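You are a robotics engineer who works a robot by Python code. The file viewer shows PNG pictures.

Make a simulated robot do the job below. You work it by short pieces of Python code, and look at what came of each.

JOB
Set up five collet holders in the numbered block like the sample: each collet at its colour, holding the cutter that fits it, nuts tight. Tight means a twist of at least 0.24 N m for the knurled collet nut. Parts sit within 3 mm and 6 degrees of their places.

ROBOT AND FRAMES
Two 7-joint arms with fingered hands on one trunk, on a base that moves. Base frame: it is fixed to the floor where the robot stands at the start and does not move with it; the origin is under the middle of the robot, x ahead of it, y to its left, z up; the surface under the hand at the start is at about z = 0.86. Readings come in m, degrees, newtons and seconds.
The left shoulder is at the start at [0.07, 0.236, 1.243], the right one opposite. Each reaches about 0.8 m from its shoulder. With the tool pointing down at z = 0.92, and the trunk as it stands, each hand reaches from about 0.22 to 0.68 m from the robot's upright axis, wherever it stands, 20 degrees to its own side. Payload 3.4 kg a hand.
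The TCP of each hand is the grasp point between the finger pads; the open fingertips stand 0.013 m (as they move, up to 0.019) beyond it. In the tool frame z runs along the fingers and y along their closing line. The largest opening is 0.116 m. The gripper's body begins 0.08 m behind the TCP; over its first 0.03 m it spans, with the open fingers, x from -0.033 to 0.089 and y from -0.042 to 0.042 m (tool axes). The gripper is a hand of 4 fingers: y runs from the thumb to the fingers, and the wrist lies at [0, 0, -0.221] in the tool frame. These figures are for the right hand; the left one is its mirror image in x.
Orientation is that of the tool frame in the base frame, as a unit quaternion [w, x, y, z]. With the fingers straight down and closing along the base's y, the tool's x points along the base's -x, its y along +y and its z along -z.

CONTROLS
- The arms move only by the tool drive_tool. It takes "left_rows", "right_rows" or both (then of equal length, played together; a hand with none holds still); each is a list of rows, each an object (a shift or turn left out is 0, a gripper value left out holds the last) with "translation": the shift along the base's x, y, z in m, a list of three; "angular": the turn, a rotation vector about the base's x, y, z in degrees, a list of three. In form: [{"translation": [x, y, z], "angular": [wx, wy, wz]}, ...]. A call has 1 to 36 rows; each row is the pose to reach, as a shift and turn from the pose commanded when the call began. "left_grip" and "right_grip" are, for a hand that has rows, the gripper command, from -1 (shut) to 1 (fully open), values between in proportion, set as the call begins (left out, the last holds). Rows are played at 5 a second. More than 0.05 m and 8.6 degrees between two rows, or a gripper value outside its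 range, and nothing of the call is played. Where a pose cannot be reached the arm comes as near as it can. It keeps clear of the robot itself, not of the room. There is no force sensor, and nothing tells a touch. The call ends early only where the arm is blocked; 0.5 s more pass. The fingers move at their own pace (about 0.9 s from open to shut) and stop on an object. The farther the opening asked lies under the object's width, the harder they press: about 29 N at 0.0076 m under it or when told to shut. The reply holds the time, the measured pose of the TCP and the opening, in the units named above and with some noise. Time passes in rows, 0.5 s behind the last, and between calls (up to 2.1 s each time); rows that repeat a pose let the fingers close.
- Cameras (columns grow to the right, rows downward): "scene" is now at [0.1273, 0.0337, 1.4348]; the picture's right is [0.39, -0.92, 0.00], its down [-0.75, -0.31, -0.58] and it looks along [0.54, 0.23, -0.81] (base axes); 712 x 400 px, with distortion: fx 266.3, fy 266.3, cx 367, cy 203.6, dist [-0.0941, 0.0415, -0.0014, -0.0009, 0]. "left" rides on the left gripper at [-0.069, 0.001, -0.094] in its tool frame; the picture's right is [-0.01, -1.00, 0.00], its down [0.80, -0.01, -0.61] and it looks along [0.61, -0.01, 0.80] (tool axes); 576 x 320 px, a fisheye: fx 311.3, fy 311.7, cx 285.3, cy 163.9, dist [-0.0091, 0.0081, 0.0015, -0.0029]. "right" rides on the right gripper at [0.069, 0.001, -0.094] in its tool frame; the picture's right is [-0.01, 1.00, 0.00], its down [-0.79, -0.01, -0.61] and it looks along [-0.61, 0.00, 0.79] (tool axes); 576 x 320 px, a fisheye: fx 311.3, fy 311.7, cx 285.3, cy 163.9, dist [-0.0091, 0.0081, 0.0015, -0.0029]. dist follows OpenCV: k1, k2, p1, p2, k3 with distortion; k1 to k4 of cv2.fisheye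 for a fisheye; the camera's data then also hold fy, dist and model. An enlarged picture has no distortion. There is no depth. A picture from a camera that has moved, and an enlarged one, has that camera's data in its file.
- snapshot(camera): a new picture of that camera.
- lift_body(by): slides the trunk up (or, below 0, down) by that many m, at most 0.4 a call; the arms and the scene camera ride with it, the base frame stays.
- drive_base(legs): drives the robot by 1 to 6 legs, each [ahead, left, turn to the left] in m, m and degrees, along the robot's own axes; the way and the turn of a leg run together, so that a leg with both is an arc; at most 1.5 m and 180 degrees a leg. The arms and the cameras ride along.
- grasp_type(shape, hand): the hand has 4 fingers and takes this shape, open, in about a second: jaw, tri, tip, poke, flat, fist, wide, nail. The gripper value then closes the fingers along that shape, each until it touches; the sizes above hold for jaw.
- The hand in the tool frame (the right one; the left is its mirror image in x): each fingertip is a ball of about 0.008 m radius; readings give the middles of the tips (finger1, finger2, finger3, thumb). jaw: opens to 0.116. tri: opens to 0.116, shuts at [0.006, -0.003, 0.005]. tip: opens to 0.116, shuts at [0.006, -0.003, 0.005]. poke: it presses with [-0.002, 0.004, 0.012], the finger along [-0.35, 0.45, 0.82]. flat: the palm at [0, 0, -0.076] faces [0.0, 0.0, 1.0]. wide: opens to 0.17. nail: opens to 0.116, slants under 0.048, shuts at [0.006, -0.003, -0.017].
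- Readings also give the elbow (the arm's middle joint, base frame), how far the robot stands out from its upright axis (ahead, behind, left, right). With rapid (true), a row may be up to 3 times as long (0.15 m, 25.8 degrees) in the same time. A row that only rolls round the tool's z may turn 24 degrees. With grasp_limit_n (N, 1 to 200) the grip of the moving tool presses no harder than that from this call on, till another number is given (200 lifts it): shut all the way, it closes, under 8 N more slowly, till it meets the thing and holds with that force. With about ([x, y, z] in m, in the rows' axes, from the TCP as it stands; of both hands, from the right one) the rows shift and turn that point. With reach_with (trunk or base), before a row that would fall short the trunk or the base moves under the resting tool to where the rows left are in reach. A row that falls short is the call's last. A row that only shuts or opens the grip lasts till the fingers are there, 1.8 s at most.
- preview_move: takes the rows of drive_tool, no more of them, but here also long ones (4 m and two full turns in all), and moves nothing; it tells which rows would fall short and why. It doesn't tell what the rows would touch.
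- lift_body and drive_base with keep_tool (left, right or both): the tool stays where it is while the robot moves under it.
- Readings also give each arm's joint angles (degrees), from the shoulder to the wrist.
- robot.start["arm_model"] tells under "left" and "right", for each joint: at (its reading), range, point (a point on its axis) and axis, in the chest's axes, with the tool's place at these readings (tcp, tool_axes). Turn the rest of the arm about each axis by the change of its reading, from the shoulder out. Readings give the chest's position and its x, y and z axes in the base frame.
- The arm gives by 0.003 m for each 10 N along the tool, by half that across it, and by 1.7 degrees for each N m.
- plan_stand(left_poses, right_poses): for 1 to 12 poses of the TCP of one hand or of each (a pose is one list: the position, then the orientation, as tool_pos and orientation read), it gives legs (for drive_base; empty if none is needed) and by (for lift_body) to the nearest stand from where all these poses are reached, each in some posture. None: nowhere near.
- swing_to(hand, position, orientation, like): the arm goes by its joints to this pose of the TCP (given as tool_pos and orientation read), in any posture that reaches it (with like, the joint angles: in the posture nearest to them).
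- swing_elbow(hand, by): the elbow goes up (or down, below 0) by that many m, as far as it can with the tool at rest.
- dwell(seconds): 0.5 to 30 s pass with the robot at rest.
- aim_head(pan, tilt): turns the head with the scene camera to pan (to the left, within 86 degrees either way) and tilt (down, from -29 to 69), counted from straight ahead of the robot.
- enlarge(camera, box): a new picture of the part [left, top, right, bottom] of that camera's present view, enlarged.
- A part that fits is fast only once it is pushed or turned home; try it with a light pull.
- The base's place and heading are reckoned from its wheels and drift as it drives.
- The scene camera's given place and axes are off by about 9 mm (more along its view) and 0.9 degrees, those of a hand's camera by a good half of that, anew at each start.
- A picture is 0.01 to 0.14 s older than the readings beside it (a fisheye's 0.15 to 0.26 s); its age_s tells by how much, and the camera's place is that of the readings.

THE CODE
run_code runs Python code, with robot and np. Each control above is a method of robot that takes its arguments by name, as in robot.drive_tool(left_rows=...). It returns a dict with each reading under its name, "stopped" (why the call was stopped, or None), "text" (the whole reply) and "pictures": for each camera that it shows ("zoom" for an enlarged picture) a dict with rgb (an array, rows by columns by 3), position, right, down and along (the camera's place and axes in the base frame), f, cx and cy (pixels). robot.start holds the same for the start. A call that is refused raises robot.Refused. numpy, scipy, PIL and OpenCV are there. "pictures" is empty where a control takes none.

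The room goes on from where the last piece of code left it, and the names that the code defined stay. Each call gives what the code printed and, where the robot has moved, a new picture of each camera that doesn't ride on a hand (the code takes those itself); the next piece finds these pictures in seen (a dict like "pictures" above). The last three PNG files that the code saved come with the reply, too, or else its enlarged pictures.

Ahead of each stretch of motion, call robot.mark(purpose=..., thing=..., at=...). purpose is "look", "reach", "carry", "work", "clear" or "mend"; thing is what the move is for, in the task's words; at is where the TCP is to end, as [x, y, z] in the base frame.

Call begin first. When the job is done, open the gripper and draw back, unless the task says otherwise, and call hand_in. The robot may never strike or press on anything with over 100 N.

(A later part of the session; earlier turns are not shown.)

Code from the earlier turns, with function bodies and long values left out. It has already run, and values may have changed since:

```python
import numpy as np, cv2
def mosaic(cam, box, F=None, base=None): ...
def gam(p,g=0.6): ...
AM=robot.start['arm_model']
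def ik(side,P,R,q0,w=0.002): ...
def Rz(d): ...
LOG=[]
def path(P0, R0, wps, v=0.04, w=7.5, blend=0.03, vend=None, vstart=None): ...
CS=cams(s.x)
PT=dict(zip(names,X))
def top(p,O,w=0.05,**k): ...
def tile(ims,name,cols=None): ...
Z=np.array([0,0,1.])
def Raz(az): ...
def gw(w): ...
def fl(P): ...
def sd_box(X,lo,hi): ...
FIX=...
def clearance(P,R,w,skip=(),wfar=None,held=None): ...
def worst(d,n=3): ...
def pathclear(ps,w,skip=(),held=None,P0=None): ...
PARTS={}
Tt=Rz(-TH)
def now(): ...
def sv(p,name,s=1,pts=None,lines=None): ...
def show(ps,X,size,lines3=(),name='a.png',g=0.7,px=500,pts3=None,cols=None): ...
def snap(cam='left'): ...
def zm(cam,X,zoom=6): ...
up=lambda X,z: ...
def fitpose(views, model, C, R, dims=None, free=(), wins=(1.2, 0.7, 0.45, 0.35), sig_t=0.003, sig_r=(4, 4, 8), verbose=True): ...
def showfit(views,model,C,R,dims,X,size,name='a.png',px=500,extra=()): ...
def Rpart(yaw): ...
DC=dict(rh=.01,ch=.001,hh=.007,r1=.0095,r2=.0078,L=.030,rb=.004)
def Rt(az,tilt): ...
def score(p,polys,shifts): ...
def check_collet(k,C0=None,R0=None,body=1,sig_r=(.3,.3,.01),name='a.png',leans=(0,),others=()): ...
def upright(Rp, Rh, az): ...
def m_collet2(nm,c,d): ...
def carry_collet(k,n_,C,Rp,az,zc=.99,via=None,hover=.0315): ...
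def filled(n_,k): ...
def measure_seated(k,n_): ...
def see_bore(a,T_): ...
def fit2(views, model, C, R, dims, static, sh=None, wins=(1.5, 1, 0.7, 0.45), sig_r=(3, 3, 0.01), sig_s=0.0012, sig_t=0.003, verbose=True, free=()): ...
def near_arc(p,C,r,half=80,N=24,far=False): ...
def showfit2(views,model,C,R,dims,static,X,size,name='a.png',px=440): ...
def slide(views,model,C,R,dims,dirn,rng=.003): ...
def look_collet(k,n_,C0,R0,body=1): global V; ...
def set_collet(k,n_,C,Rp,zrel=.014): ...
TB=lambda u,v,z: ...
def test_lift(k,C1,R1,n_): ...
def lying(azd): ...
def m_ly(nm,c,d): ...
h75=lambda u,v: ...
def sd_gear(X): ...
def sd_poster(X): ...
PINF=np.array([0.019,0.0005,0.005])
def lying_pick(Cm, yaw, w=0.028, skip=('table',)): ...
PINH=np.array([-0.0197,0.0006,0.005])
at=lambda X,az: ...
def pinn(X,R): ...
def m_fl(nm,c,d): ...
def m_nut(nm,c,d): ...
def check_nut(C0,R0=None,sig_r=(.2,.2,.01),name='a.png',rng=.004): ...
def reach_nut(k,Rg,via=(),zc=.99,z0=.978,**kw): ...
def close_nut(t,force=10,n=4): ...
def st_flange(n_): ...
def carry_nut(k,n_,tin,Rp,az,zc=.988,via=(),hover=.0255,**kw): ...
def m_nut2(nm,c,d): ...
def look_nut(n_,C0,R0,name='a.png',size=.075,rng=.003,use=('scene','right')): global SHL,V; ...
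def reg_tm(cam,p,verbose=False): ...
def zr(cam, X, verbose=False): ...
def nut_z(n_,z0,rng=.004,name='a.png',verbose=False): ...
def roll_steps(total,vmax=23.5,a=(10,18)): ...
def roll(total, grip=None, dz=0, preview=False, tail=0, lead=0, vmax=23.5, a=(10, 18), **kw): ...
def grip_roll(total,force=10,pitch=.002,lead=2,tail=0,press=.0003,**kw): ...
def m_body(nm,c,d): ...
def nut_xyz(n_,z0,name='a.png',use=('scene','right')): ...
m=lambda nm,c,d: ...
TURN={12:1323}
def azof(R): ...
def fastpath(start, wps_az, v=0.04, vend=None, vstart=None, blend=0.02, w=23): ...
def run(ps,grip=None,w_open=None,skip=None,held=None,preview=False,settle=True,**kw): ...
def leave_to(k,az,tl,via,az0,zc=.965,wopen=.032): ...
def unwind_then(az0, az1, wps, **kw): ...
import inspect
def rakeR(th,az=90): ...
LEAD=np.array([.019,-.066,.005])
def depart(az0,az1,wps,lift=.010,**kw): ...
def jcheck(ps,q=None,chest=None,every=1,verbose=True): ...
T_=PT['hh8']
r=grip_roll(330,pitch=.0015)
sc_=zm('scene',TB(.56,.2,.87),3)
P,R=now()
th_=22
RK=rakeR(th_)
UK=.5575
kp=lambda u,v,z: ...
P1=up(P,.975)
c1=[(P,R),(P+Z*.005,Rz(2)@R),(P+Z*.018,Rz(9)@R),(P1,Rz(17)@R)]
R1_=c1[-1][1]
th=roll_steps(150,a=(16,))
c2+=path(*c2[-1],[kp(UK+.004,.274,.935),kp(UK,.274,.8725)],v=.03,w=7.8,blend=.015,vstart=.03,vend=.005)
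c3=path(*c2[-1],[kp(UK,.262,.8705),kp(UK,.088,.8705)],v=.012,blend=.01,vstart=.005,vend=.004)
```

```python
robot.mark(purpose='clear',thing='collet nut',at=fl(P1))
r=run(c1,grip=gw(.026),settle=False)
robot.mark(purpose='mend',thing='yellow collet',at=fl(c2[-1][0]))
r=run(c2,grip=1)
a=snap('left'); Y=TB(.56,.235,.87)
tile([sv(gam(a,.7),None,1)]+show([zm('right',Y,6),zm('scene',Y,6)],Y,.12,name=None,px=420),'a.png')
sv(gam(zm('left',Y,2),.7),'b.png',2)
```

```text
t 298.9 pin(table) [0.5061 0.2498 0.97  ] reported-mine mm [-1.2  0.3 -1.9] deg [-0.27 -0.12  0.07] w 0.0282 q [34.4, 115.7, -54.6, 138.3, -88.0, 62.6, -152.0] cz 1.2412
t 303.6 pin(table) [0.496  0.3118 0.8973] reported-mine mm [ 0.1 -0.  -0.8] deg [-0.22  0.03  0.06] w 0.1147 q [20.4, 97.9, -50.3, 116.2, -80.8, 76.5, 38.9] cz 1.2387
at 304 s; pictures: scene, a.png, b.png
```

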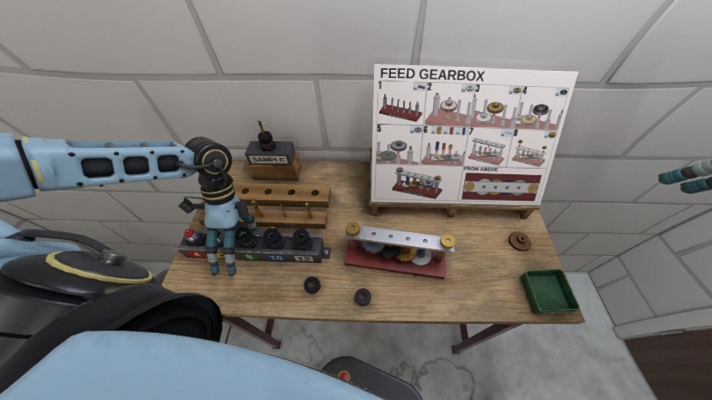

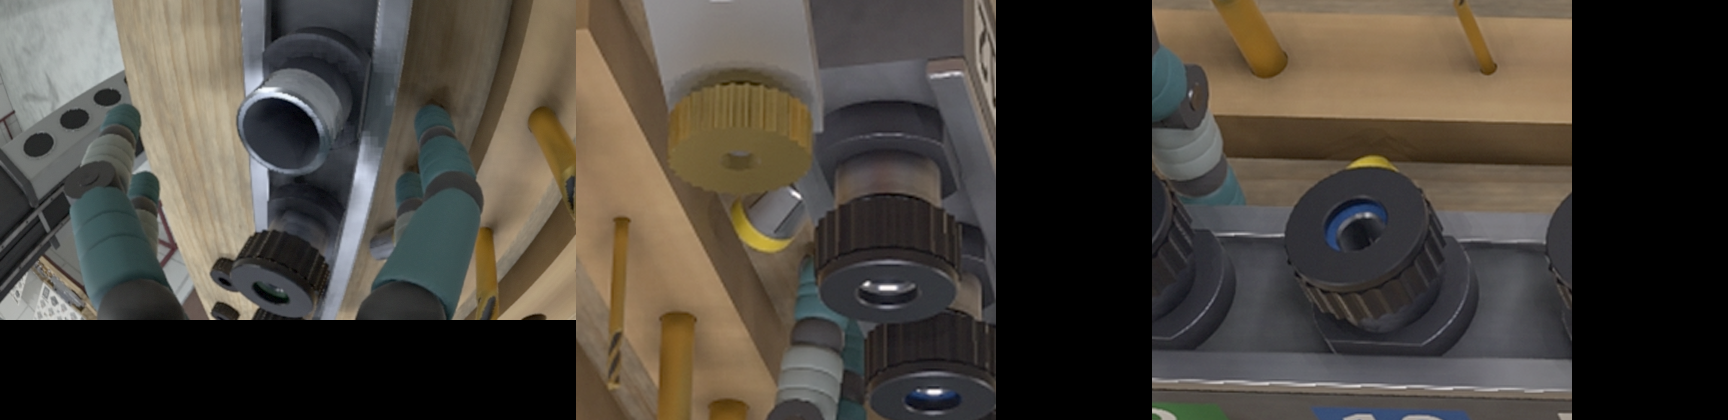

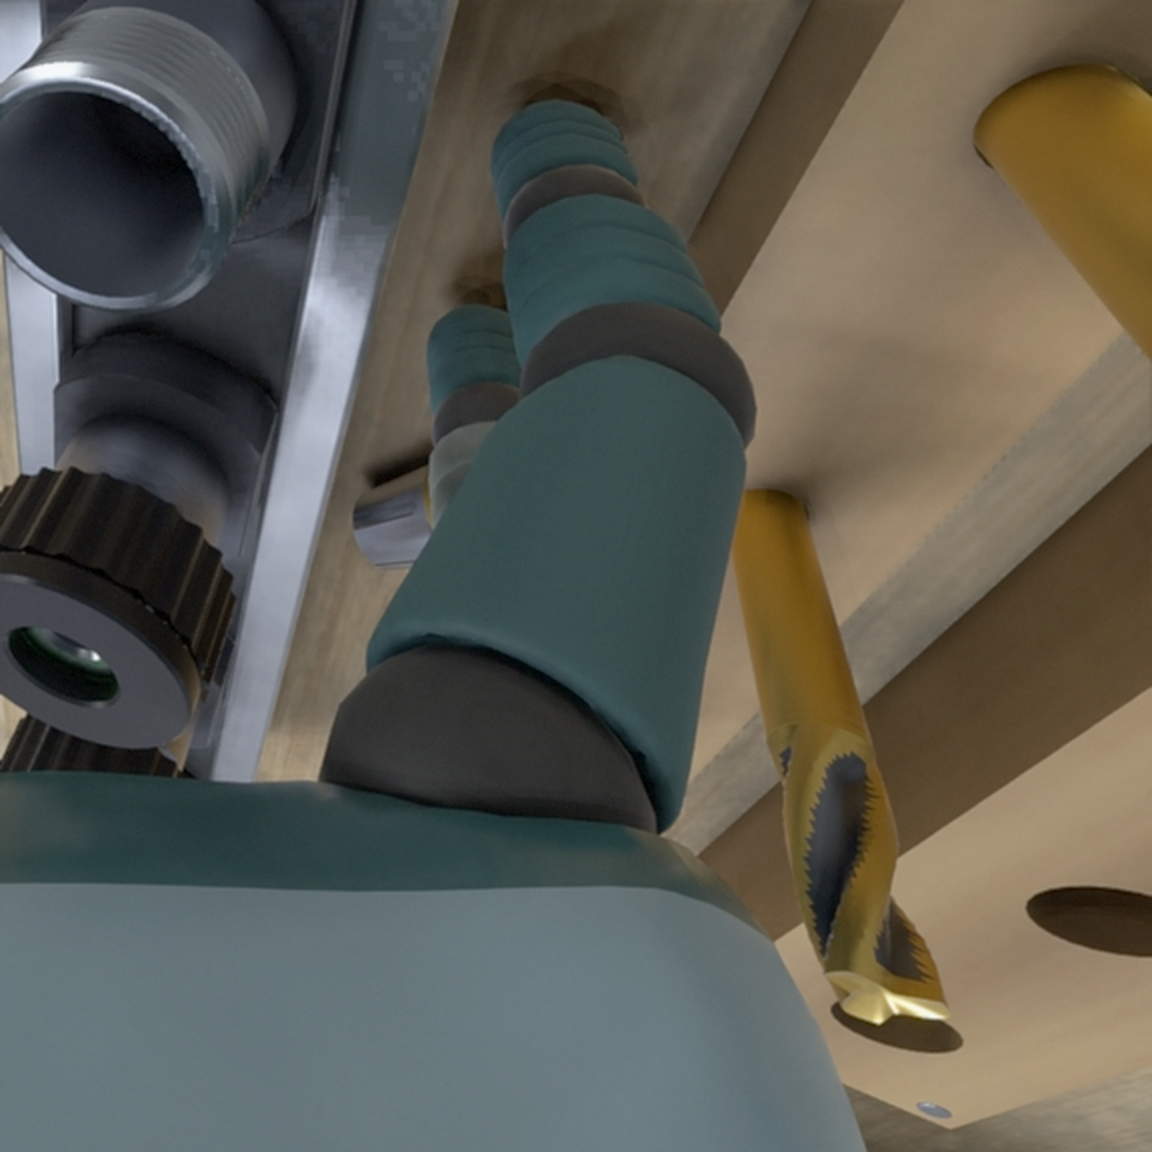

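```python
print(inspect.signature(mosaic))
CUTV={}
for k in ('c12','c10'):
    CUTV[k+'a']=zm('left',PT[k]-Z*.03,2)
robot.mark(purpose='mend',thing='yellow collet',at=fl(kp(UK,.175,.8708)[0]))
ps=path(*now(),[kp(UK,.262,.8708),kp(UK,.175,.8708)],v=.010,blend=.008,vstart=.005,vend=.004)
r=run(ps)
Y=TB(.56,.16,.87)
tile([sv(gam(zm('left',Y,2.5),.7),None,1)]+show([zm('right',Y,6),zm('scene',Y,6)],Y,.12,name=None,px=560),'a.png')
```

```text
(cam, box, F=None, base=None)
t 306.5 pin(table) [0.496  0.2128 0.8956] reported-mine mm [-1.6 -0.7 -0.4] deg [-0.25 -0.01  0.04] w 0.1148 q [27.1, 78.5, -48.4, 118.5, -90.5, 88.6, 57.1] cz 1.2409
at 306 s; pictures: scene, a.png
```

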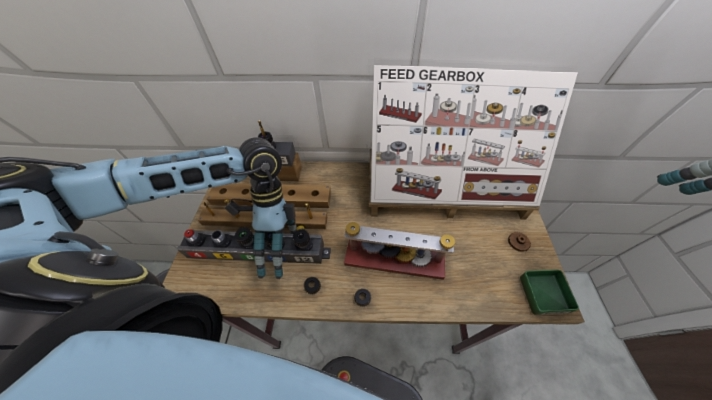

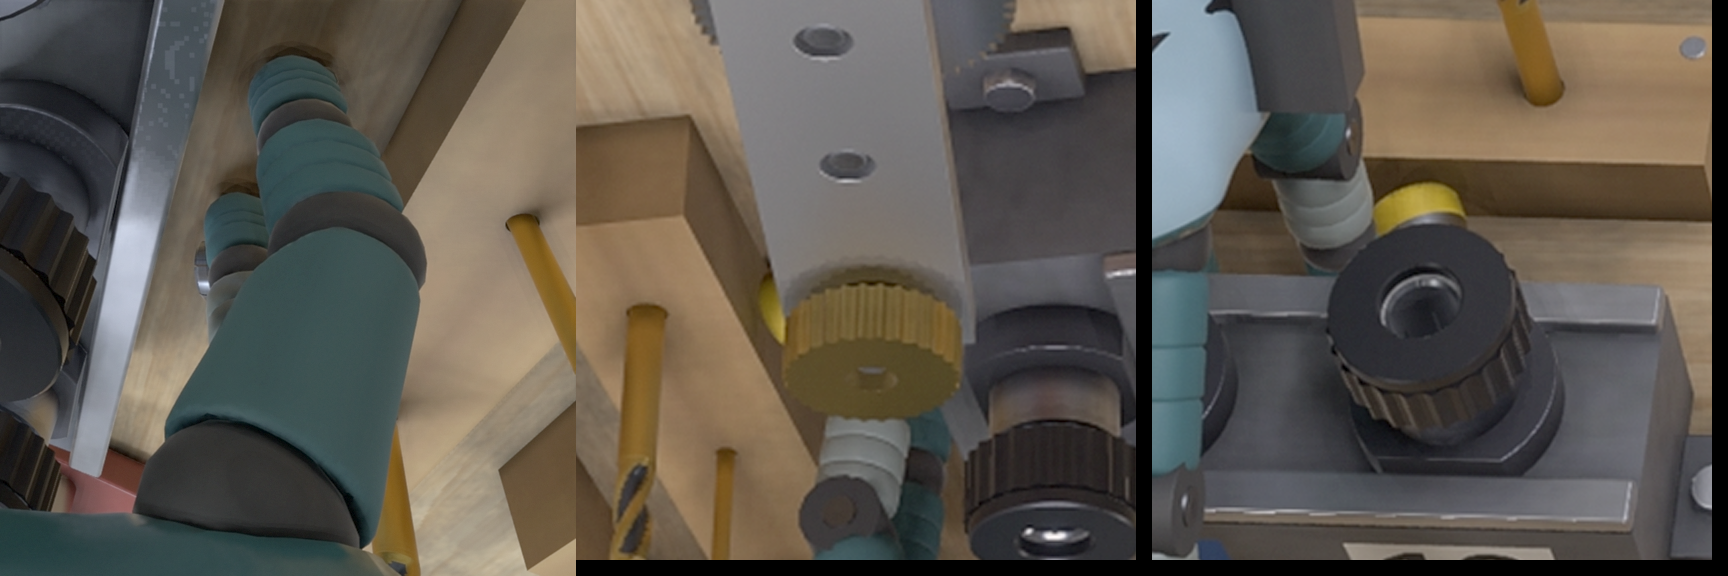

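```python
for k in ('c4','c8'):
    try: CUTV[k+'a']=zm('left',PT[k]-Z*.03,2)
    except Exception as e: print(k,e)
robot.mark(purpose='mend',thing='yellow collet',at=fl(kp(.560,.098,.8708)[0]))
ps=path(*now(),[kp(.5595,.165,.8708),kp(.5595,.098,.8708)],v=.009,blend=.008,vstart=.004,vend=.003)
print(pathclear(ps,.116,['yellow'],P0=now()))
r=run(ps)
Y=TB(.565,.08,.87)
tile([sv(gam(zm('left',Y,2.5),.7),None,1)]+show([zm('right',Y,6),zm('scene',Y,6)],Y,.14,name=None,px=560),'a.png')
```

```text
[('table', 2.5), ('strip', 6.2), ('block', 11.1), ('c8', 13.2)]
t 309.2 pin(table) [0.498  0.1358 0.8956] reported-mine mm [-1.8 -1.2 -3.1] deg [-0.17 -0.01  0.01] w 0.1148 q [33.6, 61.6, -50.7, 115.3, -96.5, 96.9, 67.7] cz 1.2408
at 309 s; pictures: scene, a.png
```

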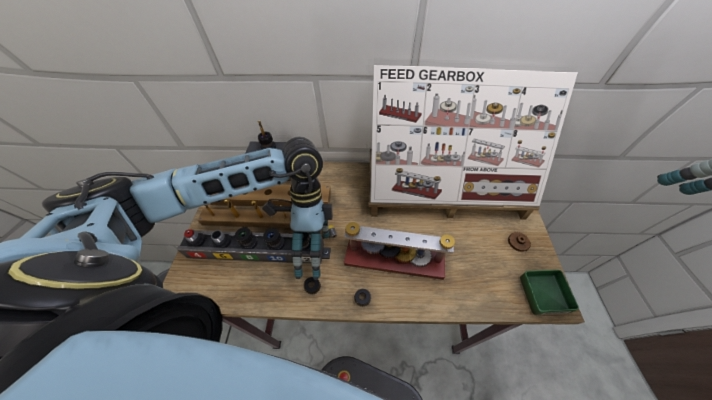

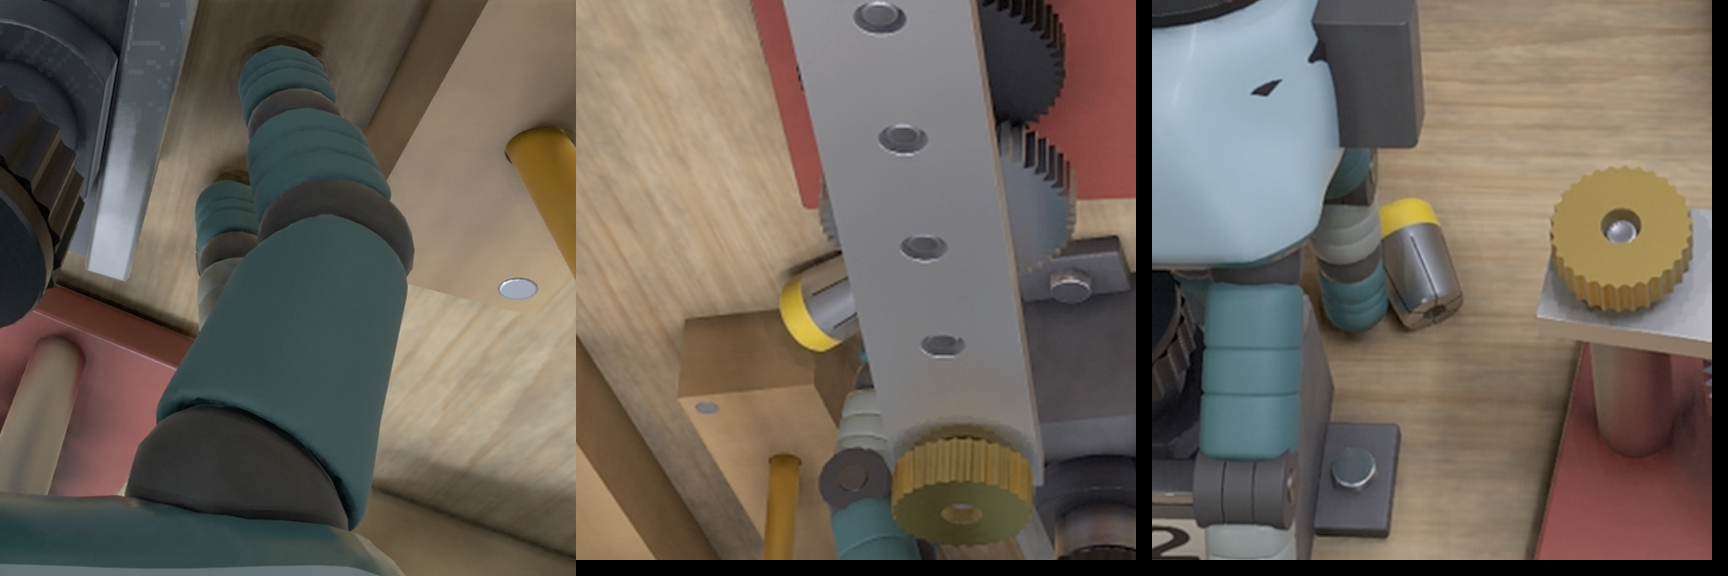

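```python
def fit_lying(Cg,azg,use=('scene','right'),name='a.png',extra=(),rng=.006,azs=(-15,-7,0,7,15),size=.07):
    VV=[(nm,zr(nm,Cg)) for nm in use]+list(extra); best=None
    for da in azs:
        Rl=lying(azg+da)
        for du in np.arange(-rng,rng+1e-6,.001):
            for dv in np.arange(-rng,rng+1e-6,.001):
                C=Cg+Tt.T@np.array([du,dv,0]); s=0
                for nm,p in VV[:1]:
                    s+=score(p,[C+X@Rl.T for X,_ in m_ly(nm,(p['position']-C)@Rl,DC)],np.zeros((1,2)))[0]
                if best is None or s>best[0]: best=(s,C,Rl)
    C,R,_=fitpose(VV,m_ly,best[1],best[2],DC,wins=(1.2,.8,.5),sig_r=(5,5,5))
    h=Tt@R[:,2]; yaw=np.degrees(np.arctan2(h[1],h[0])); print('head top',Tt@C,'yaw',round(yaw,1),'pitch',round(np.degrees(np.arcsin(h[2])),1))
    showfit(VV,m_ly,C,R,DC,C-R[:,2]*.014,size,name,px=480); return C,R,yaw
sc_=zr('scene',TB(.575,.082,.87)); 
print(DC)
CY,RY,yw=fit_lying(TB(.589,.087,.871),15)
```

```text
{'rh': 0.00995, 'ch': 0.001, 'hh': 0.008, 'r1': 0.0092, 'r2': 0.008, 'L': 0.0285, 'rb': 0.004}
fit [('s0', '12/12'), ('s1', '1/12'), ('s2', '15/20'), ('s3', '15/20'), ('r0', '8/12'), ('r1', '1/12'), ('r2', '10/20'), ('r3', '11/20'), ('r4', '0/16')] {}
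head top [0.5824 0.0901 0.8688] yaw 24.4 pitch 0.3
at 309 s; pictures: a.png
```

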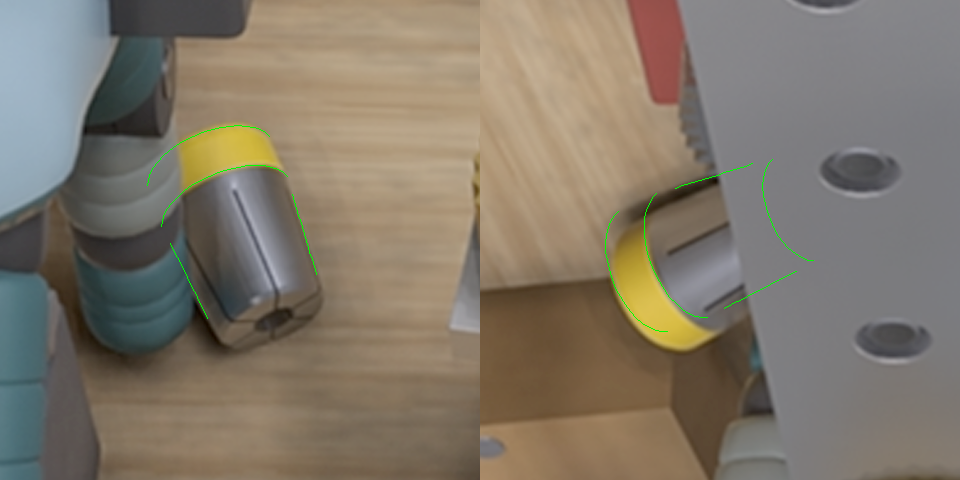

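```python
print(PINH,PINF)
PARTS.pop('yellow',None)
# insertion options: (pair, tilt at insertion)
T6=PT['hh6']; q_now=np.array(LOG[-1][0]['left_joint angles']); ch=np.array(LOG[-1][0]['chest position'])
def best_ik(P,R,seeds):
    b=None; rg=np.array(AM['left']['range'])
    for s in seeds:
        q,e,ea=ik('left',P-ch,R,s); m=np.minimum(q-rg[:,0],rg[:,1]-q).min()
        if b is None or (e*1000+ea)<b[0]-.05: b=(e*1000+ea,m,q)
        if b[0]<.1: break
    return b
for pair,pn_,tl in (('far',PINF,-90),('far',PINF,-75),('far',PINF,-60),('near',PINH,-48),('near',PINH,-60),('far',PINF,40),('far',PINF,30),('near',PINH,90),('near',PINH,60),('near',PINH,45),('far',PINF,-45)):
    out=[]
    for az_ in range(0,360,20):
        R=Rt(az_,tl); X=T6+Z*.011; P=X-R@pn_
        c=worst(clearance(P,R,.028,wfar=.028,skip=['Hhole6']),1)[0]; c6=clearance(P,R,.02)['Hhole6']*1000
        if c[1]>4:
            b=best_ik(P,R,[np.r_[q_now[:6],np.clip(((az_-55+180)%360)-180,-170,170)]]); 
            if b[0]<1: out.append((az_,c[0],c[1],round(c6,1),round(b[1])))
    print(pair,tl,out)
```

```text
[-0.0197  0.0006  0.005 ] [0.019  0.0005 0.005 ]
far -90 [(0, 'N8', 4.7, np.float64(3.6), 10)]
far -75 [(0, 'N8', 6.0, np.float64(3.6), 0)]
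far -60 [(100, 'N8', 21.2, np.float64(3.3), 0), (120, 'N8', 8.4, np.float64(3.3), 0), (140, 'N8', 5.0, np.float64(3.4), 0), (180, 'N8', 8.3, np.float64(3.5), 0), (200, 'K4', 10.6, np.float64(3.5), 0), (220, 'K4', 10.4, np.float64(3.6), 8), (320, 'K4', 10.4, np.float64(3.7), 18), (340, 'K4', 11.1, np.float64(3.6), 5)]
near -48 []
near -60 []
far 40 [(0, 'block', 7.4, np.float64(3.6), 6), (20, 'block', 6.9, np.float64(3.5), 15), (80, 'block', 6.9, np.float64(3.3), 0), (100, 'block', 6.9, np.float64(3.3), 4), (160, 'Hhole4', 6.7, np.float64(3.4), 2)]
far 30 [(0, 'N8', 9.8, np.float64(3.6), 19), (20, 'Hhole4', 10.8, np.float64(3.5), 26), (80, 'Hhole4', 9.8, np.float64(3.3), 0), (100, 'Hhole4', 10.9, np.float64(3.3), 3), (160, 'Hhole4', 9.4, np.float64(3.4), 1), (260, 'N8', 4.9, np.float64(3.7), 4), (280, 'N8', 5.2, np.float64(3.7), 13)]
near 90 []
near 60 [(0, 'N8', 7.7, np.float64(4.1), 0), (20, 'c6', 11.0, np.float64(4.0), 0), (60, 'c12', 14.3, np.float64(3.9), 22), (80, 'block', 18.5, np.float64(3.9), 0), (100, 'block', 18.3, np.float64(3.9), 21), (120, 'K4', 17.8, np.float64(3.9), 4), (140, 'K4', 11.1, np.float64(3.9), 18), (160, 'K4', 11.0, np.float64(3.9), 5)]
near 45 [(0, 'N8', 9.1, np.float64(4.0), 4), (20, 'K4', 15.7, np.float64(3.9), 13), (40, 'c6', 17.3, np.float64(3.8), 24), (60, 'c12', 21.0, np.float64(3.8), 35), (80, 'c12', 26.8, np.float64(3.8), 0), (100, 'N8', 27.0, np.float64(3.8), 20), (120, 'N8', 23.7, np.float64(3.8), 8), (140, 'K4', 19.0, np.float64(3.8), 12), (160, 'K4', 15.1, np.float64(3.8), 2), (260, 'N10', 4.1, np.float64(4.1), 4), (280, 'N10', 4.1, np.float64(4.1), 0), (300, 'N8', 18.3, np.float64(4.1), 0), (320, 'c10', 9.1, np.float64(4.1), 0), (340, 'N8', 7.1, np.float64(4.0), 0)]
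far -45 [(80, 'N8', 30.7, np.float64(3.3), 4), (100, 'c12', 27.1, np.float64(3.3), 0), (120, 'N8', 17.4, np.float64(3.3), 0), (140, 'N8', 10.2, np.float64(3.4), 0), (160, 'N8', 7.2, np.float64(3.4), 0), (180, 'N8', 9.6, np.float64(3.5), 4), (200, 'K4', 14.6, np.float64(3.5), 13), (220, 'K4', 18.2, np.float64(3.6), 24), (280, 'N8', 27.0, np.float64(3.7), 0), (300, 'N8', 23.3, np.float64(3.7), 2), (320, 'K4', 18.5, np.float64(3.7), 12), (340, 'K4', 15.1, np.float64(3.6), 2)]
at 309 s; pictures: none, as the robot has not moved
```

```python
def pickA(Ch,yaw,w=.026,back=.008):
    hd=Rz(yaw)@[1,0,0.]; R=Rt(yaw,0); X=Tt.T@(np.r_[Ch,.8702]-hd*back)
    return worst(clearance(X-R@PINF,R,w,skip=['table']),1)[0]
for yaw in (24,10,0,-15,-30,-45):
    print('yaw',yaw)
    for v_ in (.09,.08,.07,.06,.05):
        print('  v',v_,[ (pickA([u_,v_],yaw)[0][:4],pickA([u_,v_],yaw)[1]) for u_ in (.575,.585,.60,.62,.64)])
```

```text
yaw 24
  v 0.09 [('stri', -20.9), ('stri', -21.2), ('stri', -11.2), ('stri', -15.8), ('rack', -19.4)]
  v 0.08 [('stri', -18.7), ('stri', -18.7), ('stri', -10.6), ('stri', -10.2), ('rack', -17.9)]
  v 0.07 [('stri', -14.0), ('stri', -14.0), ('stri', -10.6), ('stri', -4.3), ('rack', -15.7)]
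  v 0.06 [('stri', -9.3), ('stri', -9.3), ('stri', -9.3), ('stri', 3.0), ('rack', -9.8)]
  v 0.05 [('stri', -1.7), ('stri', -1.7), ('stri', -1.7), ('post', -3.2), ('rack', -3.5)]
yaw 10
  v 0.09 [('stri', -21.2), ('stri', -15.5), ('stri', -14.9), ('stri', -17.9), ('rack', -22.9)]
  v 0.08 [('stri', -16.1), ('stri', -15.5), ('stri', -14.0), ('stri', -14.0), ('rack', -18.2)]
  v 0.07 [('stri', -10.8), ('stri', -10.8), ('stri', -8.6), ('stri', -8.6), ('rack', -13.5)]
  v 0.06 [('stri', -5.2), ('stri', -5.2), ('stri', -1.8), ('rack', -4.7), ('rack', -8.6)]
  v 0.05 [('gear', -2.1), ('stri', 2.0), ('post', 2.1), ('post', -3.9), ('post', -3.9)]
yaw 0
  v 0.09 [('stri', -18.7), ('stri', -11.0), ('stri', -18.7), ('stri', -14.0), ('rack', -21.2)]
  v 0.08 [('stri', -14.0), ('stri', -11.0), ('stri', -14.0), ('stri', -14.0), ('rack', -16.0)]
  v 0.07 [('stri', -9.3), ('stri', -9.3), ('stri', -9.3), ('rack', -10.5), ('rack', -10.5)]
  v 0.06 [('gear', -7.1), ('stri', -2.4), ('stri', -2.4), ('rack', -4.5), ('rack', -4.5)]
  v 0.05 [('gear', -6.0), ('post', -2.9), ('post', -2.9), ('post', -2.9), ('post', -2.9)]
yaw -15
  v 0.09 [('stri', -14.0), ('stri', -12.4), ('stri', -18.7), ('rack', -17.3), ('rack', -17.3)]
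  v 0.08 [('stri', -9.3), ('stri', -12.4), ('stri', -14.0), ('rack', -11.6), ('rack', -11.6)]
  v 0.07 [('stri', -3.8), ('stri', -9.3), ('stri', -9.3), ('stri', -5.5), ('rack', -5.4)]
  v 0.06 [('gear', -9.6), ('gear', -4.1), ('stri', -3.0), ('stri', -1.4), ('rack', -2.2)]
  v 0.05 [('gear', -11.7), ('gear', -2.9), ('post', -7.1), ('post', -7.1), ('post', -7.1)]
yaw -30
  v 0.09 [('stri', -10.3), ('stri', -17.8), ('stri', -18.7), ('rack', -11.0), ('rack', -11.3)]
  v 0.08 [('stri', -10.3), ('stri', -14.0), ('stri', -14.0), ('rack', -4.5), ('rack', -11.3)]
  v 0.07 [('stri', -9.3), ('stri', -9.3), ('stri', -9.3), ('stri', 2.2), ('rack', -10.0)]
  v 0.06 [('gear', -9.3), ('post', -6.8), ('post', -6.8), ('post', -6.8), ('post', -6.8)]
  v 0.05 [('post', -16.8), ('post', -16.8), ('post', -16.8), ('post', -16.8), ('post', -16.8)]
yaw -45
  v 0.09 [('stri', -14.2), ('stri', -18.7), ('stri', -16.0), ('rack', -2.4), ('rack', -16.2)]
  v 0.08 [('stri', -13.0), ('stri', -13.0), ('stri', -10.8), ('post', -7.4), ('rack', -13.5)]
  v 0.07 [('post', -12.2), ('post', -17.4), ('post', -17.4), ('post', -17.4), ('post', -17.4)]
  v 0.06 [('gear', -14.5), ('post', -20.7), ('post', -27.4), ('post', -27.4), ('post', -27.4)]
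  v 0.05 [('post', -20.4), ('post', -20.7), ('post', -33.5), ('post', -37.4), ('post', -37.4)]
at 309 s; pictures: none, as the robot has not moved
```

```python
us=np.arange(.575,.70,.015); print('u',us)
for yaw in (35,45,60,75,90,110,-60,-75,-90,-110):
    print('yaw',yaw)
    for v_ in (.09,.08,.07,.06,.05,.04):
        row=[pickA([u_,v_],yaw) for u_ in us]
        if max(x[1] for x in row)>0: print('  v',v_,' '.join('%s%5.1f'%(x[0][:2],x[1]) for x in row))
ims=[top(CS[k],TB(.62,.05,z_),.2,res=.0003,grid=.01) for k,z_ in (('M1',.86),('M1',.885))]
tile(ims,'a.png')
```

```text
u [0.575 0.59  0.605 0.62  0.635 0.65  0.665 0.68  0.695]
yaw 35
  v 0.04 ge  5.5 po -5.4 po -7.2 po -7.2 po -7.2 po -7.2 po -7.2 po -7.2 po -7.2
yaw 45
  v 0.06 st -4.0 st -9.3 st -9.3 st -8.9 ra  1.0 ra -8.8 ra-11.9 ra-11.9 ra-11.9
  v 0.05 st  2.4 st -2.6 st -2.6 st -2.6 po  2.8 ra -3.8 ra -4.8 ra -4.8 ra -4.8
  v 0.04 ge  1.9 po -5.9 po -5.9 po -5.9 po -5.9 po -5.9 po -5.9 po -5.9 po -5.9
yaw 60
  v 0.05 bl -0.5 st  1.8 st -0.3 st -0.3 st -0.3 ra  5.5 ra -1.8 ra -1.8 ra -1.8
  v 0.04 ge -3.8 ge -1.6 po  1.0 po  1.0 po  1.0 po  1.0 po  1.0 po  1.0 po  1.0
yaw 75
  v 0.06 bl-11.4 st  0.6 st -4.4 st -4.5 st -4.5 st -1.8 ra -2.0 ra -5.8 ra -5.8
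  v 0.05 bl -3.4 ge  2.4 st  5.5 st  5.1 st  5.1 st  5.8 ra  7.3 ra  4.2 ra  4.2
  v 0.04 ge-12.1 ge -7.3 ge  0.4 po 11.0 po 11.0 po  4.4 po  4.4 po  4.4 po  4.4
yaw 90
  v 0.06 ge -4.4 bl -1.2 ra  3.6 ra  2.8 ra  2.8 ra  2.8 ra  2.8 ra  3.2 ra  2.8
  v 0.05 ge-13.9 ge -4.0 ge  1.4 ge 12.0 ra 12.8 ra 12.8 ra 12.8 ra 13.2 ra 12.8
  v 0.04 ge-21.7 ge -8.9 ge  0.6 ge 11.9 po  4.5 po  3.5 po  3.5 po  3.5 po  3.5
yaw 110
  v 0.05 ge-17.4 ge -6.2 ge  4.2 ra  1.6 ra  1.5 ra  1.5 ra  1.5 ra  1.8 ra  8.0
  v 0.04 ge-16.3 ge -9.7 ge  1.5 po  8.3 po  5.5 po  5.5 po  5.5 po  5.5 po  5.5
yaw -60
yaw -75
yaw -90
  v 0.08 ge -6.6 bl  0.2 ra  5.8 po -2.2 po-14.9 po-27.7 po-30.5 po-30.5 po-30.5
  v 0.07 ge-16.1 ge -6.0 ge  0.2 po -2.2 po-14.9 po-27.7 po-40.5 po-40.5 po-40.5
  v 0.06 ge-23.4 ge -9.7 ge  0.2 po -2.2 po-14.9 po-27.7 po-40.5 po-50.5 po-50.5
yaw -110
  v 0.07 bl -6.1 bl  0.4 st  5.2 st  3.2 st  3.2 po -2.9 po-13.4 po-20.9 po-33.7
  v 0.06 ge-11.0 ge -7.1 ge -3.2 ge  5.9 po  7.1 po -2.9 po-15.7 po-23.4 po-33.7
at 309 s; pictures: a.png
```

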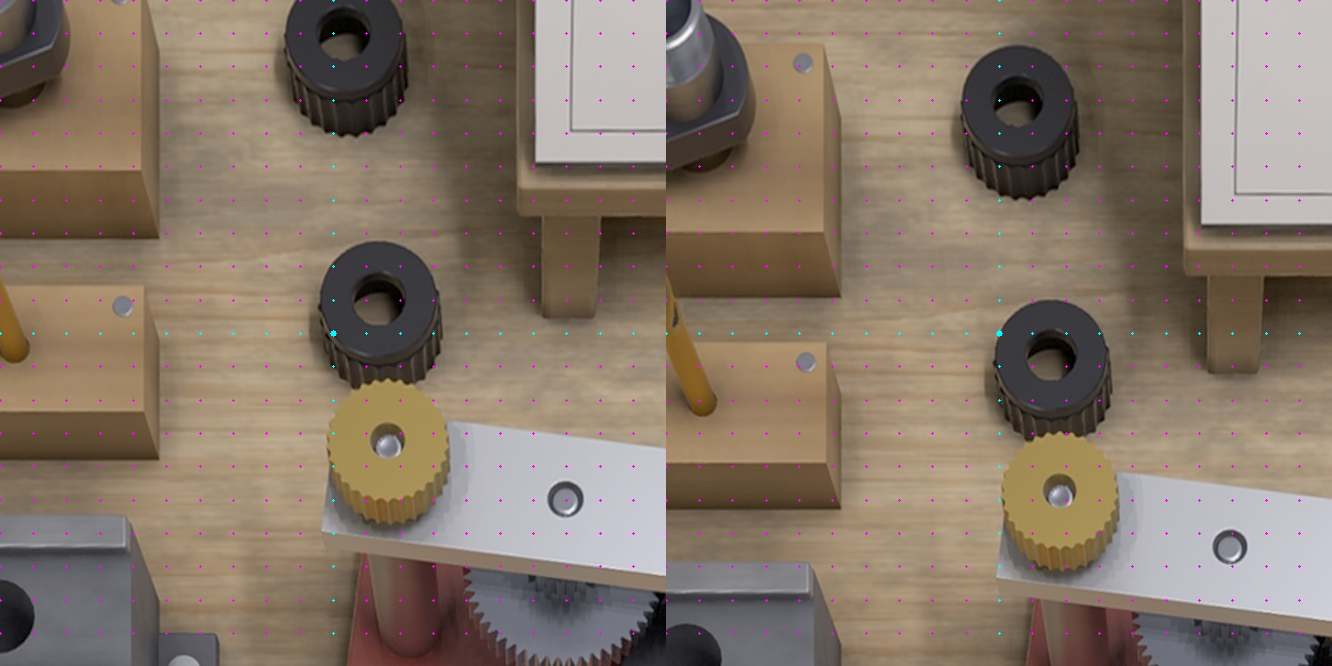

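```python
FIX['strip']=lambda X:sd_box(X,[.5815,.102,.8],[.617,.431,.8855]); FIX['rack']=lambda X:sd_box(X,[.648,.102,.8],[.704,.431,.8897])
FIX['block']=lambda X:np.minimum(sd_box(X,[.4885,.1025,.8],[.5385,.43,.909]),sd_box(X,[.499,.083,.8],[.528,.11,.870]))
us=np.arange(.575,.64,.01); print('u',us)
for yaw in (-10,0,10,20,30,40,50,60,70,80):
    print('yaw',yaw)
    for v_ in (.065,.06,.055,.05,.045):
        row=[pickA([u_,v_],yaw,w=.024) for u_ in us]
        if max(x[1] for x in row)>2: print('  v',v_,' '.join('%s%5.1f'%(x[0][:2],x[1]) for x in row))
```

```text
u [0.575 0.585 0.595 0.605 0.615 0.625 0.635]
yaw -10
yaw 0
yaw 10
  v 0.055 ge -3.0 st -2.2 st -2.1 st  3.3 ra  1.7 ra -3.9 ra -3.9
  v 0.05 ge -2.4 st  2.1 st  2.2 po  0.5 po -2.7 po -3.2 po -3.2
yaw 20
  v 0.045 ge  2.1 st  3.4 po -0.0 po -5.4 po -6.4 po -6.4 po -6.4
yaw 30
  v 0.06 st -9.6 st -9.6 st -9.6 st -9.6 st -2.3 ra  2.3 ra -6.4
  v 0.055 st -5.7 st -5.7 st -5.7 st -5.7 st -2.3 po  3.1 ra -4.4
yaw 40
  v 0.045 st  3.2 po  0.7 po -3.1 po -3.1 po -3.1 po -3.1 po -3.1
yaw 50
  v 0.05 st  5.0 st -1.1 st -2.4 st -2.4 st -2.4 st -2.4 st  2.1
  v 0.045 ge  4.5 po  1.0 po  0.8 po  0.8 po  0.8 po  0.8 po  0.8
yaw 60
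  v 0.05 bl  0.5 st  4.3 st -0.1 st -0.6 st -0.6 st -0.6 st -0.5
  v 0.045 ge  0.8 ge  2.1 st  4.3 st  3.9 st  3.9 st  3.9 st  4.0
yaw 70
  v 0.055 bl -6.8 bl  2.6 st  0.5 st -1.8 st -1.8 st -1.8 st -1.8
  v 0.05 bl -4.1 ge  3.4 st  5.1 st  2.6 st  2.6 st  2.6 st  2.6
  v 0.045 ge -3.2 ge -1.6 ge  0.8 ge  5.2 st  7.3 st  7.3 st  7.3
yaw 80
  v 0.055 bl -4.5 bl -1.6 st  5.5 st  2.9 st  2.4 st  2.4 st  2.4
  v 0.05 ge -6.4 ge -2.1 ge  1.2 ge  5.0 st  7.1 st  7.1 st  7.1
  v 0.045 ge-11.2 ge -6.0 ge -3.4 ge  1.7 ge  8.8 st 11.9 po  9.1
at 309 s; pictures: none, as the robot has not moved
```

```python
def kq(u,v,z=.8708,yaw=0,th=22):
    R=Rz(yaw)@rakeR(th); return (TB(u,v,z)-R@LEAD,R)
for th_ in (18,22,28):
  for yw_ in (0,10,20):
    print(th_,yw_,[worst(clearance(*kq(u_,v_,yaw=yw_,th=th_),.116,skip=['table']),1)[0] for u_,v_ in ((.566,.1015),(.570,.08),(.570,.062),(.568,.05),(.585,.045),(.605,.04))])
```

```text
18 0 [('strip', 1.1), ('strip', -2.6), ('strip', -2.3), ('gearbox', 3.5), ('gearbox', -4.8), ('gearbox', -12.6)]
18 10 [('strip', 1.2), ('strip', 3.7), ('strip', 3.8), ('gearbox', -0.6), ('gearbox', -9.5), ('gearbox', -17.7)]
18 20 [('strip', 1.4), ('gearbox', 8.3), ('gearbox', -3.1), ('gearbox', -3.6), ('gearbox', -11.5), ('gearbox', -12.9)]
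22 0 [('strip', -0.2), ('strip', -3.9), ('strip', -3.5), ('gearbox', 4.8), ('gearbox', -4.0), ('gearbox', -11.6)]
22 10 [('strip', -0.1), ('strip', 2.4), ('strip', 2.5), ('gearbox', -0.3), ('gearbox', -7.9), ('gearbox', -16.2)]
22 20 [('strip', 0.2), ('gearbox', 8.6), ('gearbox', -2.0), ('gearbox', -2.6), ('gearbox', -9.8), ('gearbox', -11.6)]
28 0 [('strip', -2.1), ('strip', -5.8), ('strip', -5.3), ('gearbox', 4.8), ('gearbox', -1.9), ('gearbox', -10.6)]
28 10 [('strip', -2.0), ('strip', 0.5), ('strip', 0.6), ('gearbox', 1.2), ('gearbox', -6.5), ('gearbox', -14.3)]
28 20 [('strip', -1.6), ('strip', 6.6), ('gearbox', -0.7), ('gearbox', -1.3), ('gearbox', -7.0), ('gearbox', -10.6)]
at 309 s; pictures: none, as the robot has not moved
```

```python
for u_,v_ in ((.562,.101),(.565,.101),(.567,.09),(.569,.08),(.570,.07),(.570,.06),(.570,.05),(.575,.05),(.58,.05),(.575,.042),(.585,.042),(.595,.042)):
    o=sorted([(worst(clearance(*kq(u_,v_,yaw=yw_,th=th_),.116,skip=['table']),1)[0][::-1],th_,yw_) for th_ in (12,17,22,28,34) for yw_ in range(-30,31,5)],reverse=True)[:3]
    print(u_,v_,o)
def simpush(Ch,yaw,fpath,mu=.9,c=.0105,cof=.0135,rf=.0068):
    th=np.radians(yaw); G=np.array(Ch)-cof*np.array([np.cos(th),np.sin(th)]); out=[]
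    for A,B in zip(fpath[:-1],fpath[1:]):
        A=np.array(A);B=np.array(B); n=int(np.linalg.norm(B-A)/.0002)+1
        for i in range(n):
            F=A+(B-A)*(i+1)/n; d=(B-A)/n; e=np.array([np.cos(th),np.sin(th)]); f=np.array([-e[1],e[0]])
            s=(F-G)@e; t=(F-G)@f; sc=np.clip(s,cof-.0285,cof); rr=np.interp(sc,[cof-.0285,cof-.008,cof],[.008,.0095,.01]); Q=G+sc*e+np.clip(t,-rr,rr)*f
            nrm=Q-F; dist=np.linalg.norm(nrm)
            if dist>=rf: continue
            nrm/=dist; r=Q-G; pen=rf-dist; tn=np.array([-nrm[1],nrm[0]]); rp=np.array([-r[1],r[0]]); M=np.eye(2)+np.outer(rp,rp)/c**2
            dn=d@nrm; vel=pen*nrm+(d@tn)*tn*(pen/dn if dn>pen else 1); fo=np.linalg.solve(M,vel)
            if abs(fo@tn)>mu*(fo@nrm): fo=nrm+mu*np.sign(fo@tn)*tn; fo*=pen/(nrm@M@fo)
            G=G+fo; th+=rp@fo/c**2
        out.append((np.round(G+cof*np.array([np.cos(th),np.sin(th)]),4),round(np.degrees(th))))
    return out
for u1 in (.562,.564,.566,.568):
    print(u1,simpush([.583,.091],24,[(.5595,.0985),(u1,.103),(u1+.002,.08),(u1+.004,.06),(u1+.005,.045)]))
```

```text
0.562 0.101 [((5.4, 'strip'), 17, 10), ((5.3, 'strip'), 17, 5), ((5.3, 'strip'), 17, 0)]
0.565 0.101 [((4.1, 'strip'), 12, 5), ((4.0, 'strip'), 12, 0), ((2.7, 'strip'), 17, 20)]
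0.567 0.09 [((6.4, 'N12'), 12, 10), ((5.5, 'strip'), 17, 10), ((5.3, 'strip'), 17, 15)]
0.569 0.08 [((9.8, 'strip'), 12, 15), ((9.0, 'gearbox'), 22, 20), ((8.7, 'gearbox'), 17, 20)]
0.57 0.07 [((5.7, 'strip'), 22, 15), ((5.6, 'strip'), 12, 10), ((5.6, 'gearbox'), 17, 15)]
0.57 0.06 [((3.2, 'gearbox'), 17, 10), ((2.9, 'strip'), 22, 10), ((2.1, 'gearbox'), 12, 5)]
0.57 0.05 [((5.3, 'gearbox'), 34, -5), ((5.3, 'gearbox'), 34, -10), ((5.3, 'gearbox'), 34, -15)]
0.575 0.05 [((7.0, 'strip'), 34, -15), ((7.0, 'strip'), 28, -15), ((7.0, 'strip'), 22, -15)]
0.58 0.05 [((7.0, 'strip'), 34, -15), ((7.0, 'strip'), 28, -15), ((6.7, 'N12'), 22, -15)]
0.575 0.042 [((2.1, 'gearbox'), 34, 0), ((2.1, 'gearbox'), 34, -5), ((2.1, 'gearbox'), 34, -10)]
0.585 0.042 [((8.3, 'gearbox'), 28, -15), ((7.4, 'poster'), 34, -15), ((7.3, 'gearbox'), 22, -15)]
0.595 0.042 [((7.8, 'N12'), 28, -15), ((3.6, 'gearbox'), 34, -10), ((3.1, 'block'), 22, -15)]
0.562 [(array([0.583, 0.091]), 24), (array([0.584 , 0.0806]), 55), (array([0.5835, 0.0722]), 83), (array([0.5831, 0.0715]), 88)]
0.564 [(array([0.583, 0.091]), 24), (array([0.5851, 0.0762]), 44), (array([0.5863, 0.0624]), 69), (array([0.5866, 0.0579]), 83)]
0.566 [(array([0.583, 0.091]), 24), (array([0.5853, 0.0716]), 31), (array([0.5876, 0.0535]), 40), (array([0.5887, 0.0408]), 50)]
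0.568 [(array([0.583, 0.091]), 24), (array([0.5842, 0.0674]), 17), (array([0.5849, 0.0452]), 6), (array([0.5845, 0.0284]), -3)]
at 309 s; pictures: none, as the robot has not moved
```

```python
robot.mark(purpose='mend',thing='yellow collet',at=fl(kq(.567,.08,yaw=11,th=16)[0]))
ps=path(*now(),[kq(.5645,.1035,yaw=7,th=15),kq(.567,.08,yaw=11,th=16)],v=.006,w=3,blend=.001,vstart=.004,vend=.003)
print(len(ps),pathclear(ps,.116,[],P0=now()))
r=run(ps)
CY,RY,yw=fit_lying(TB(.585,.074,.871),38,use=('scene',),size=.09)
```

```text
9 [('table', 2.4), ('strip', 3.2), ('N12', 7.2), ('block', 12.8)]
t 311.5 pin(table) [0.4972 0.1049 0.8891] reported-mine mm [-0.9  0.6  0.8] deg [-0.34 -0.1   0.1 ] w 0.1148 q [32.6, 59.5, -51.1, 118.8, -103.2, 92.4, 82.7] cz 1.2408
fit [('s0', '9/12'), ('s1', '10/12'), ('s2', '9/20'), ('s3', '8/20')] {}
head top [0.5811 0.071  0.8702] yaw 34.9 pitch 2.8
at 312 s; pictures: scene, a.png
```

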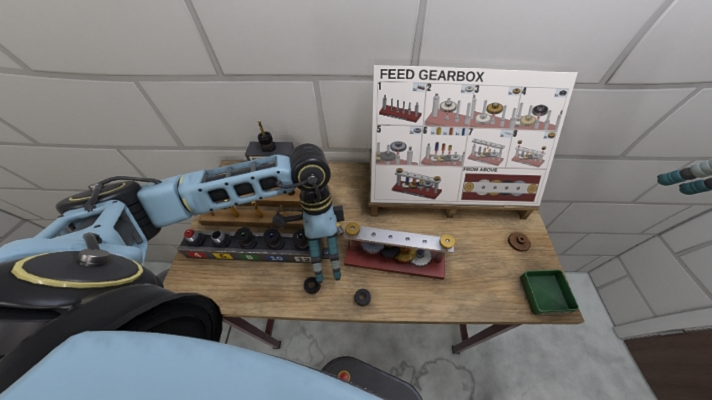

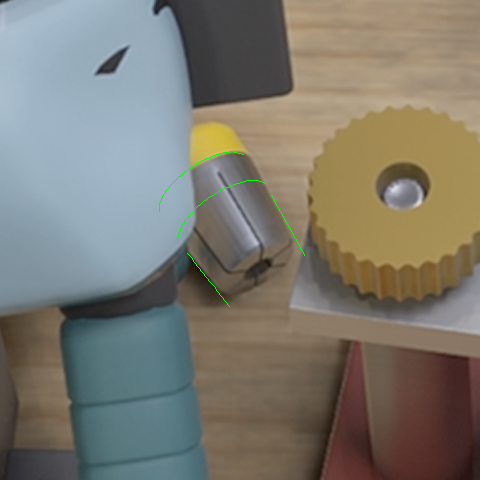

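```python
CY,RY,yw=fit_lying(TB(.5865,.075,.871),35,use=('scene',),size=.07,rng=.002,azs=(-4,0,4))
Ch=(Tt@CY)[:2]
for du in (-.002,-.001,0,.001,.002):
    print(du,simpush(Ch,yw,[(.567,.0815),(.567+du,.081),(.569+du,.068),(.570+du,.058),(.572+du,.05),(.58+du,.043)]))
```

```text
fit [('s0', '12/12'), ('s1', '7/12'), ('s2', '12/20'), ('s3', '10/20')] {}
head top [0.5812 0.073  0.8798] yaw 32.7 pitch 1.5
-0.002 [(array([0.5817, 0.0714]), 31), (array([0.5836, 0.0592]), 31), (array([0.5848, 0.0496]), 33), (array([0.5867, 0.0413]), 32), (array([0.5929, 0.0298]), 12)]
-0.001 [(array([0.5818, 0.0713]), 31), (array([0.5835, 0.0578]), 28), (array([0.5844, 0.0474]), 26), (array([0.5859, 0.0383]), 21), (array([0.5908, 0.0265]), -2)]
0 [(array([0.5819, 0.0708]), 30), (array([0.5833, 0.0565]), 24), (array([0.5838, 0.0455]), 19), (array([0.5848, 0.0359]), 10), (array([0.5882, 0.0244]), -14)]
0.001 [(array([0.5826, 0.0703]), 28), (array([0.5839, 0.0558]), 20), (array([0.5842, 0.0446]), 14), (array([0.585 , 0.0348]), 5), (array([0.5877, 0.0238]), -19)]
0.002 [(array([0.5834, 0.0697]), 25), (array([0.5845, 0.0551]), 16), (array([0.5847, 0.0437]), 9), (array([0.5852, 0.0339]), 0), (array([0.5871, 0.0236]), -22)]
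at 312 s; pictures: a.png
```

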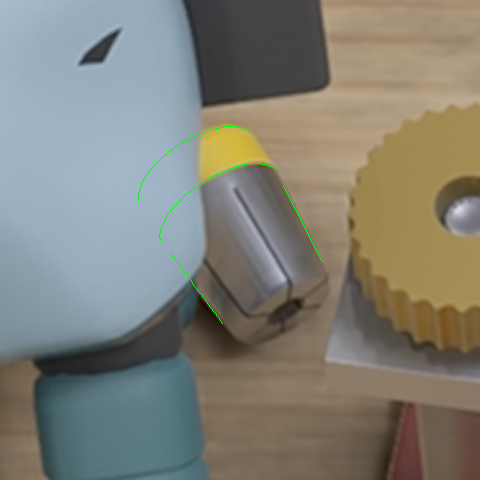

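```python
def drop(C,z=.870,cam='scene'):
    c=snap(cam)['position']; return c+(C-c)*(z-c[2])/(C[2]-c[2])
CY=drop(CY); Ch=(Tt@CY)[:2]; print(Ch)
for du in (-.002,-.001,0,.001,.002):
    print(du,simpush(Ch,yw,[(.567,.0815),(.567+du,.081),(.569+du,.068),(.570+du,.058),(.572+du,.05),(.58+du,.043)]))
```

```text
[0.5873 0.0744]
-0.002 [(array([0.5873, 0.0744]), 33), (array([0.5878, 0.0694]), 53), (array([0.5868, 0.0647]), 73), (array([0.5868, 0.0613]), 86), (array([0.5916, 0.0566]), 102)]
-0.001 [(array([0.5873, 0.0744]), 33), (array([0.5884, 0.0679]), 51), (array([0.5878, 0.0625]), 70), (array([0.5884, 0.0581]), 82), (array([0.5951, 0.0526]), 91)]
0 [(array([0.5873, 0.0744]), 33), (array([0.5889, 0.0663]), 49), (array([0.5889, 0.0601]), 65), (array([0.5899, 0.0548]), 76), (array([0.5978, 0.048 ]), 77)]
0.001 [(array([0.5873, 0.0744]), 33), (array([0.5893, 0.0647]), 45), (array([0.5898, 0.0577]), 58), (array([0.5913, 0.0517]), 68), (array([0.5996, 0.0437]), 63)]
0.002 [(array([0.588 , 0.0738]), 31), (array([0.5901, 0.0637]), 42), (array([0.5909, 0.0565]), 54), (array([0.5925, 0.0503]), 62), (array([0.6008, 0.0417]), 55)]
at 312 s; pictures: none, as the robot has not moved
```

```python
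robot.mark(purpose='mend',thing='yellow collet',at=fl(kq(.570,.061,yaw=10,th=18)[0]))
ps=path(*now(),[kq(.5692,.069,yaw=12,th=17),kq(.570,.061,yaw=10,th=18)],v=.006,w=3,blend=.002,vstart=.004,vend=.003)
print(len(ps),pathclear(ps,.116,[],P0=now()))
r=run(ps)
Y=TB(.583,.05,.87)
tile([sv(gam(zm('left',Y,2.5),.7),None,1)]+show([zm('right',Y,6),zm('scene',Y,6)],Y,.1,name=None,px=560),'a.png')
```

```text
4 [('table', 2.5), ('gearbox', 3.9), ('strip', 4.0), ('block', 13.1)]
t 312.8 pin(table) [0.5013 0.0873 0.8913] reported-mine mm [ 0.3 -0.7 -0.6] deg [-0.24 -0.25  0.26] w 0.1148 q [35.1, 54.9, -51.7, 115.0, -102.3, 95.0, 82.1] cz 1.2408
at 313 s; pictures: scene, a.png
```

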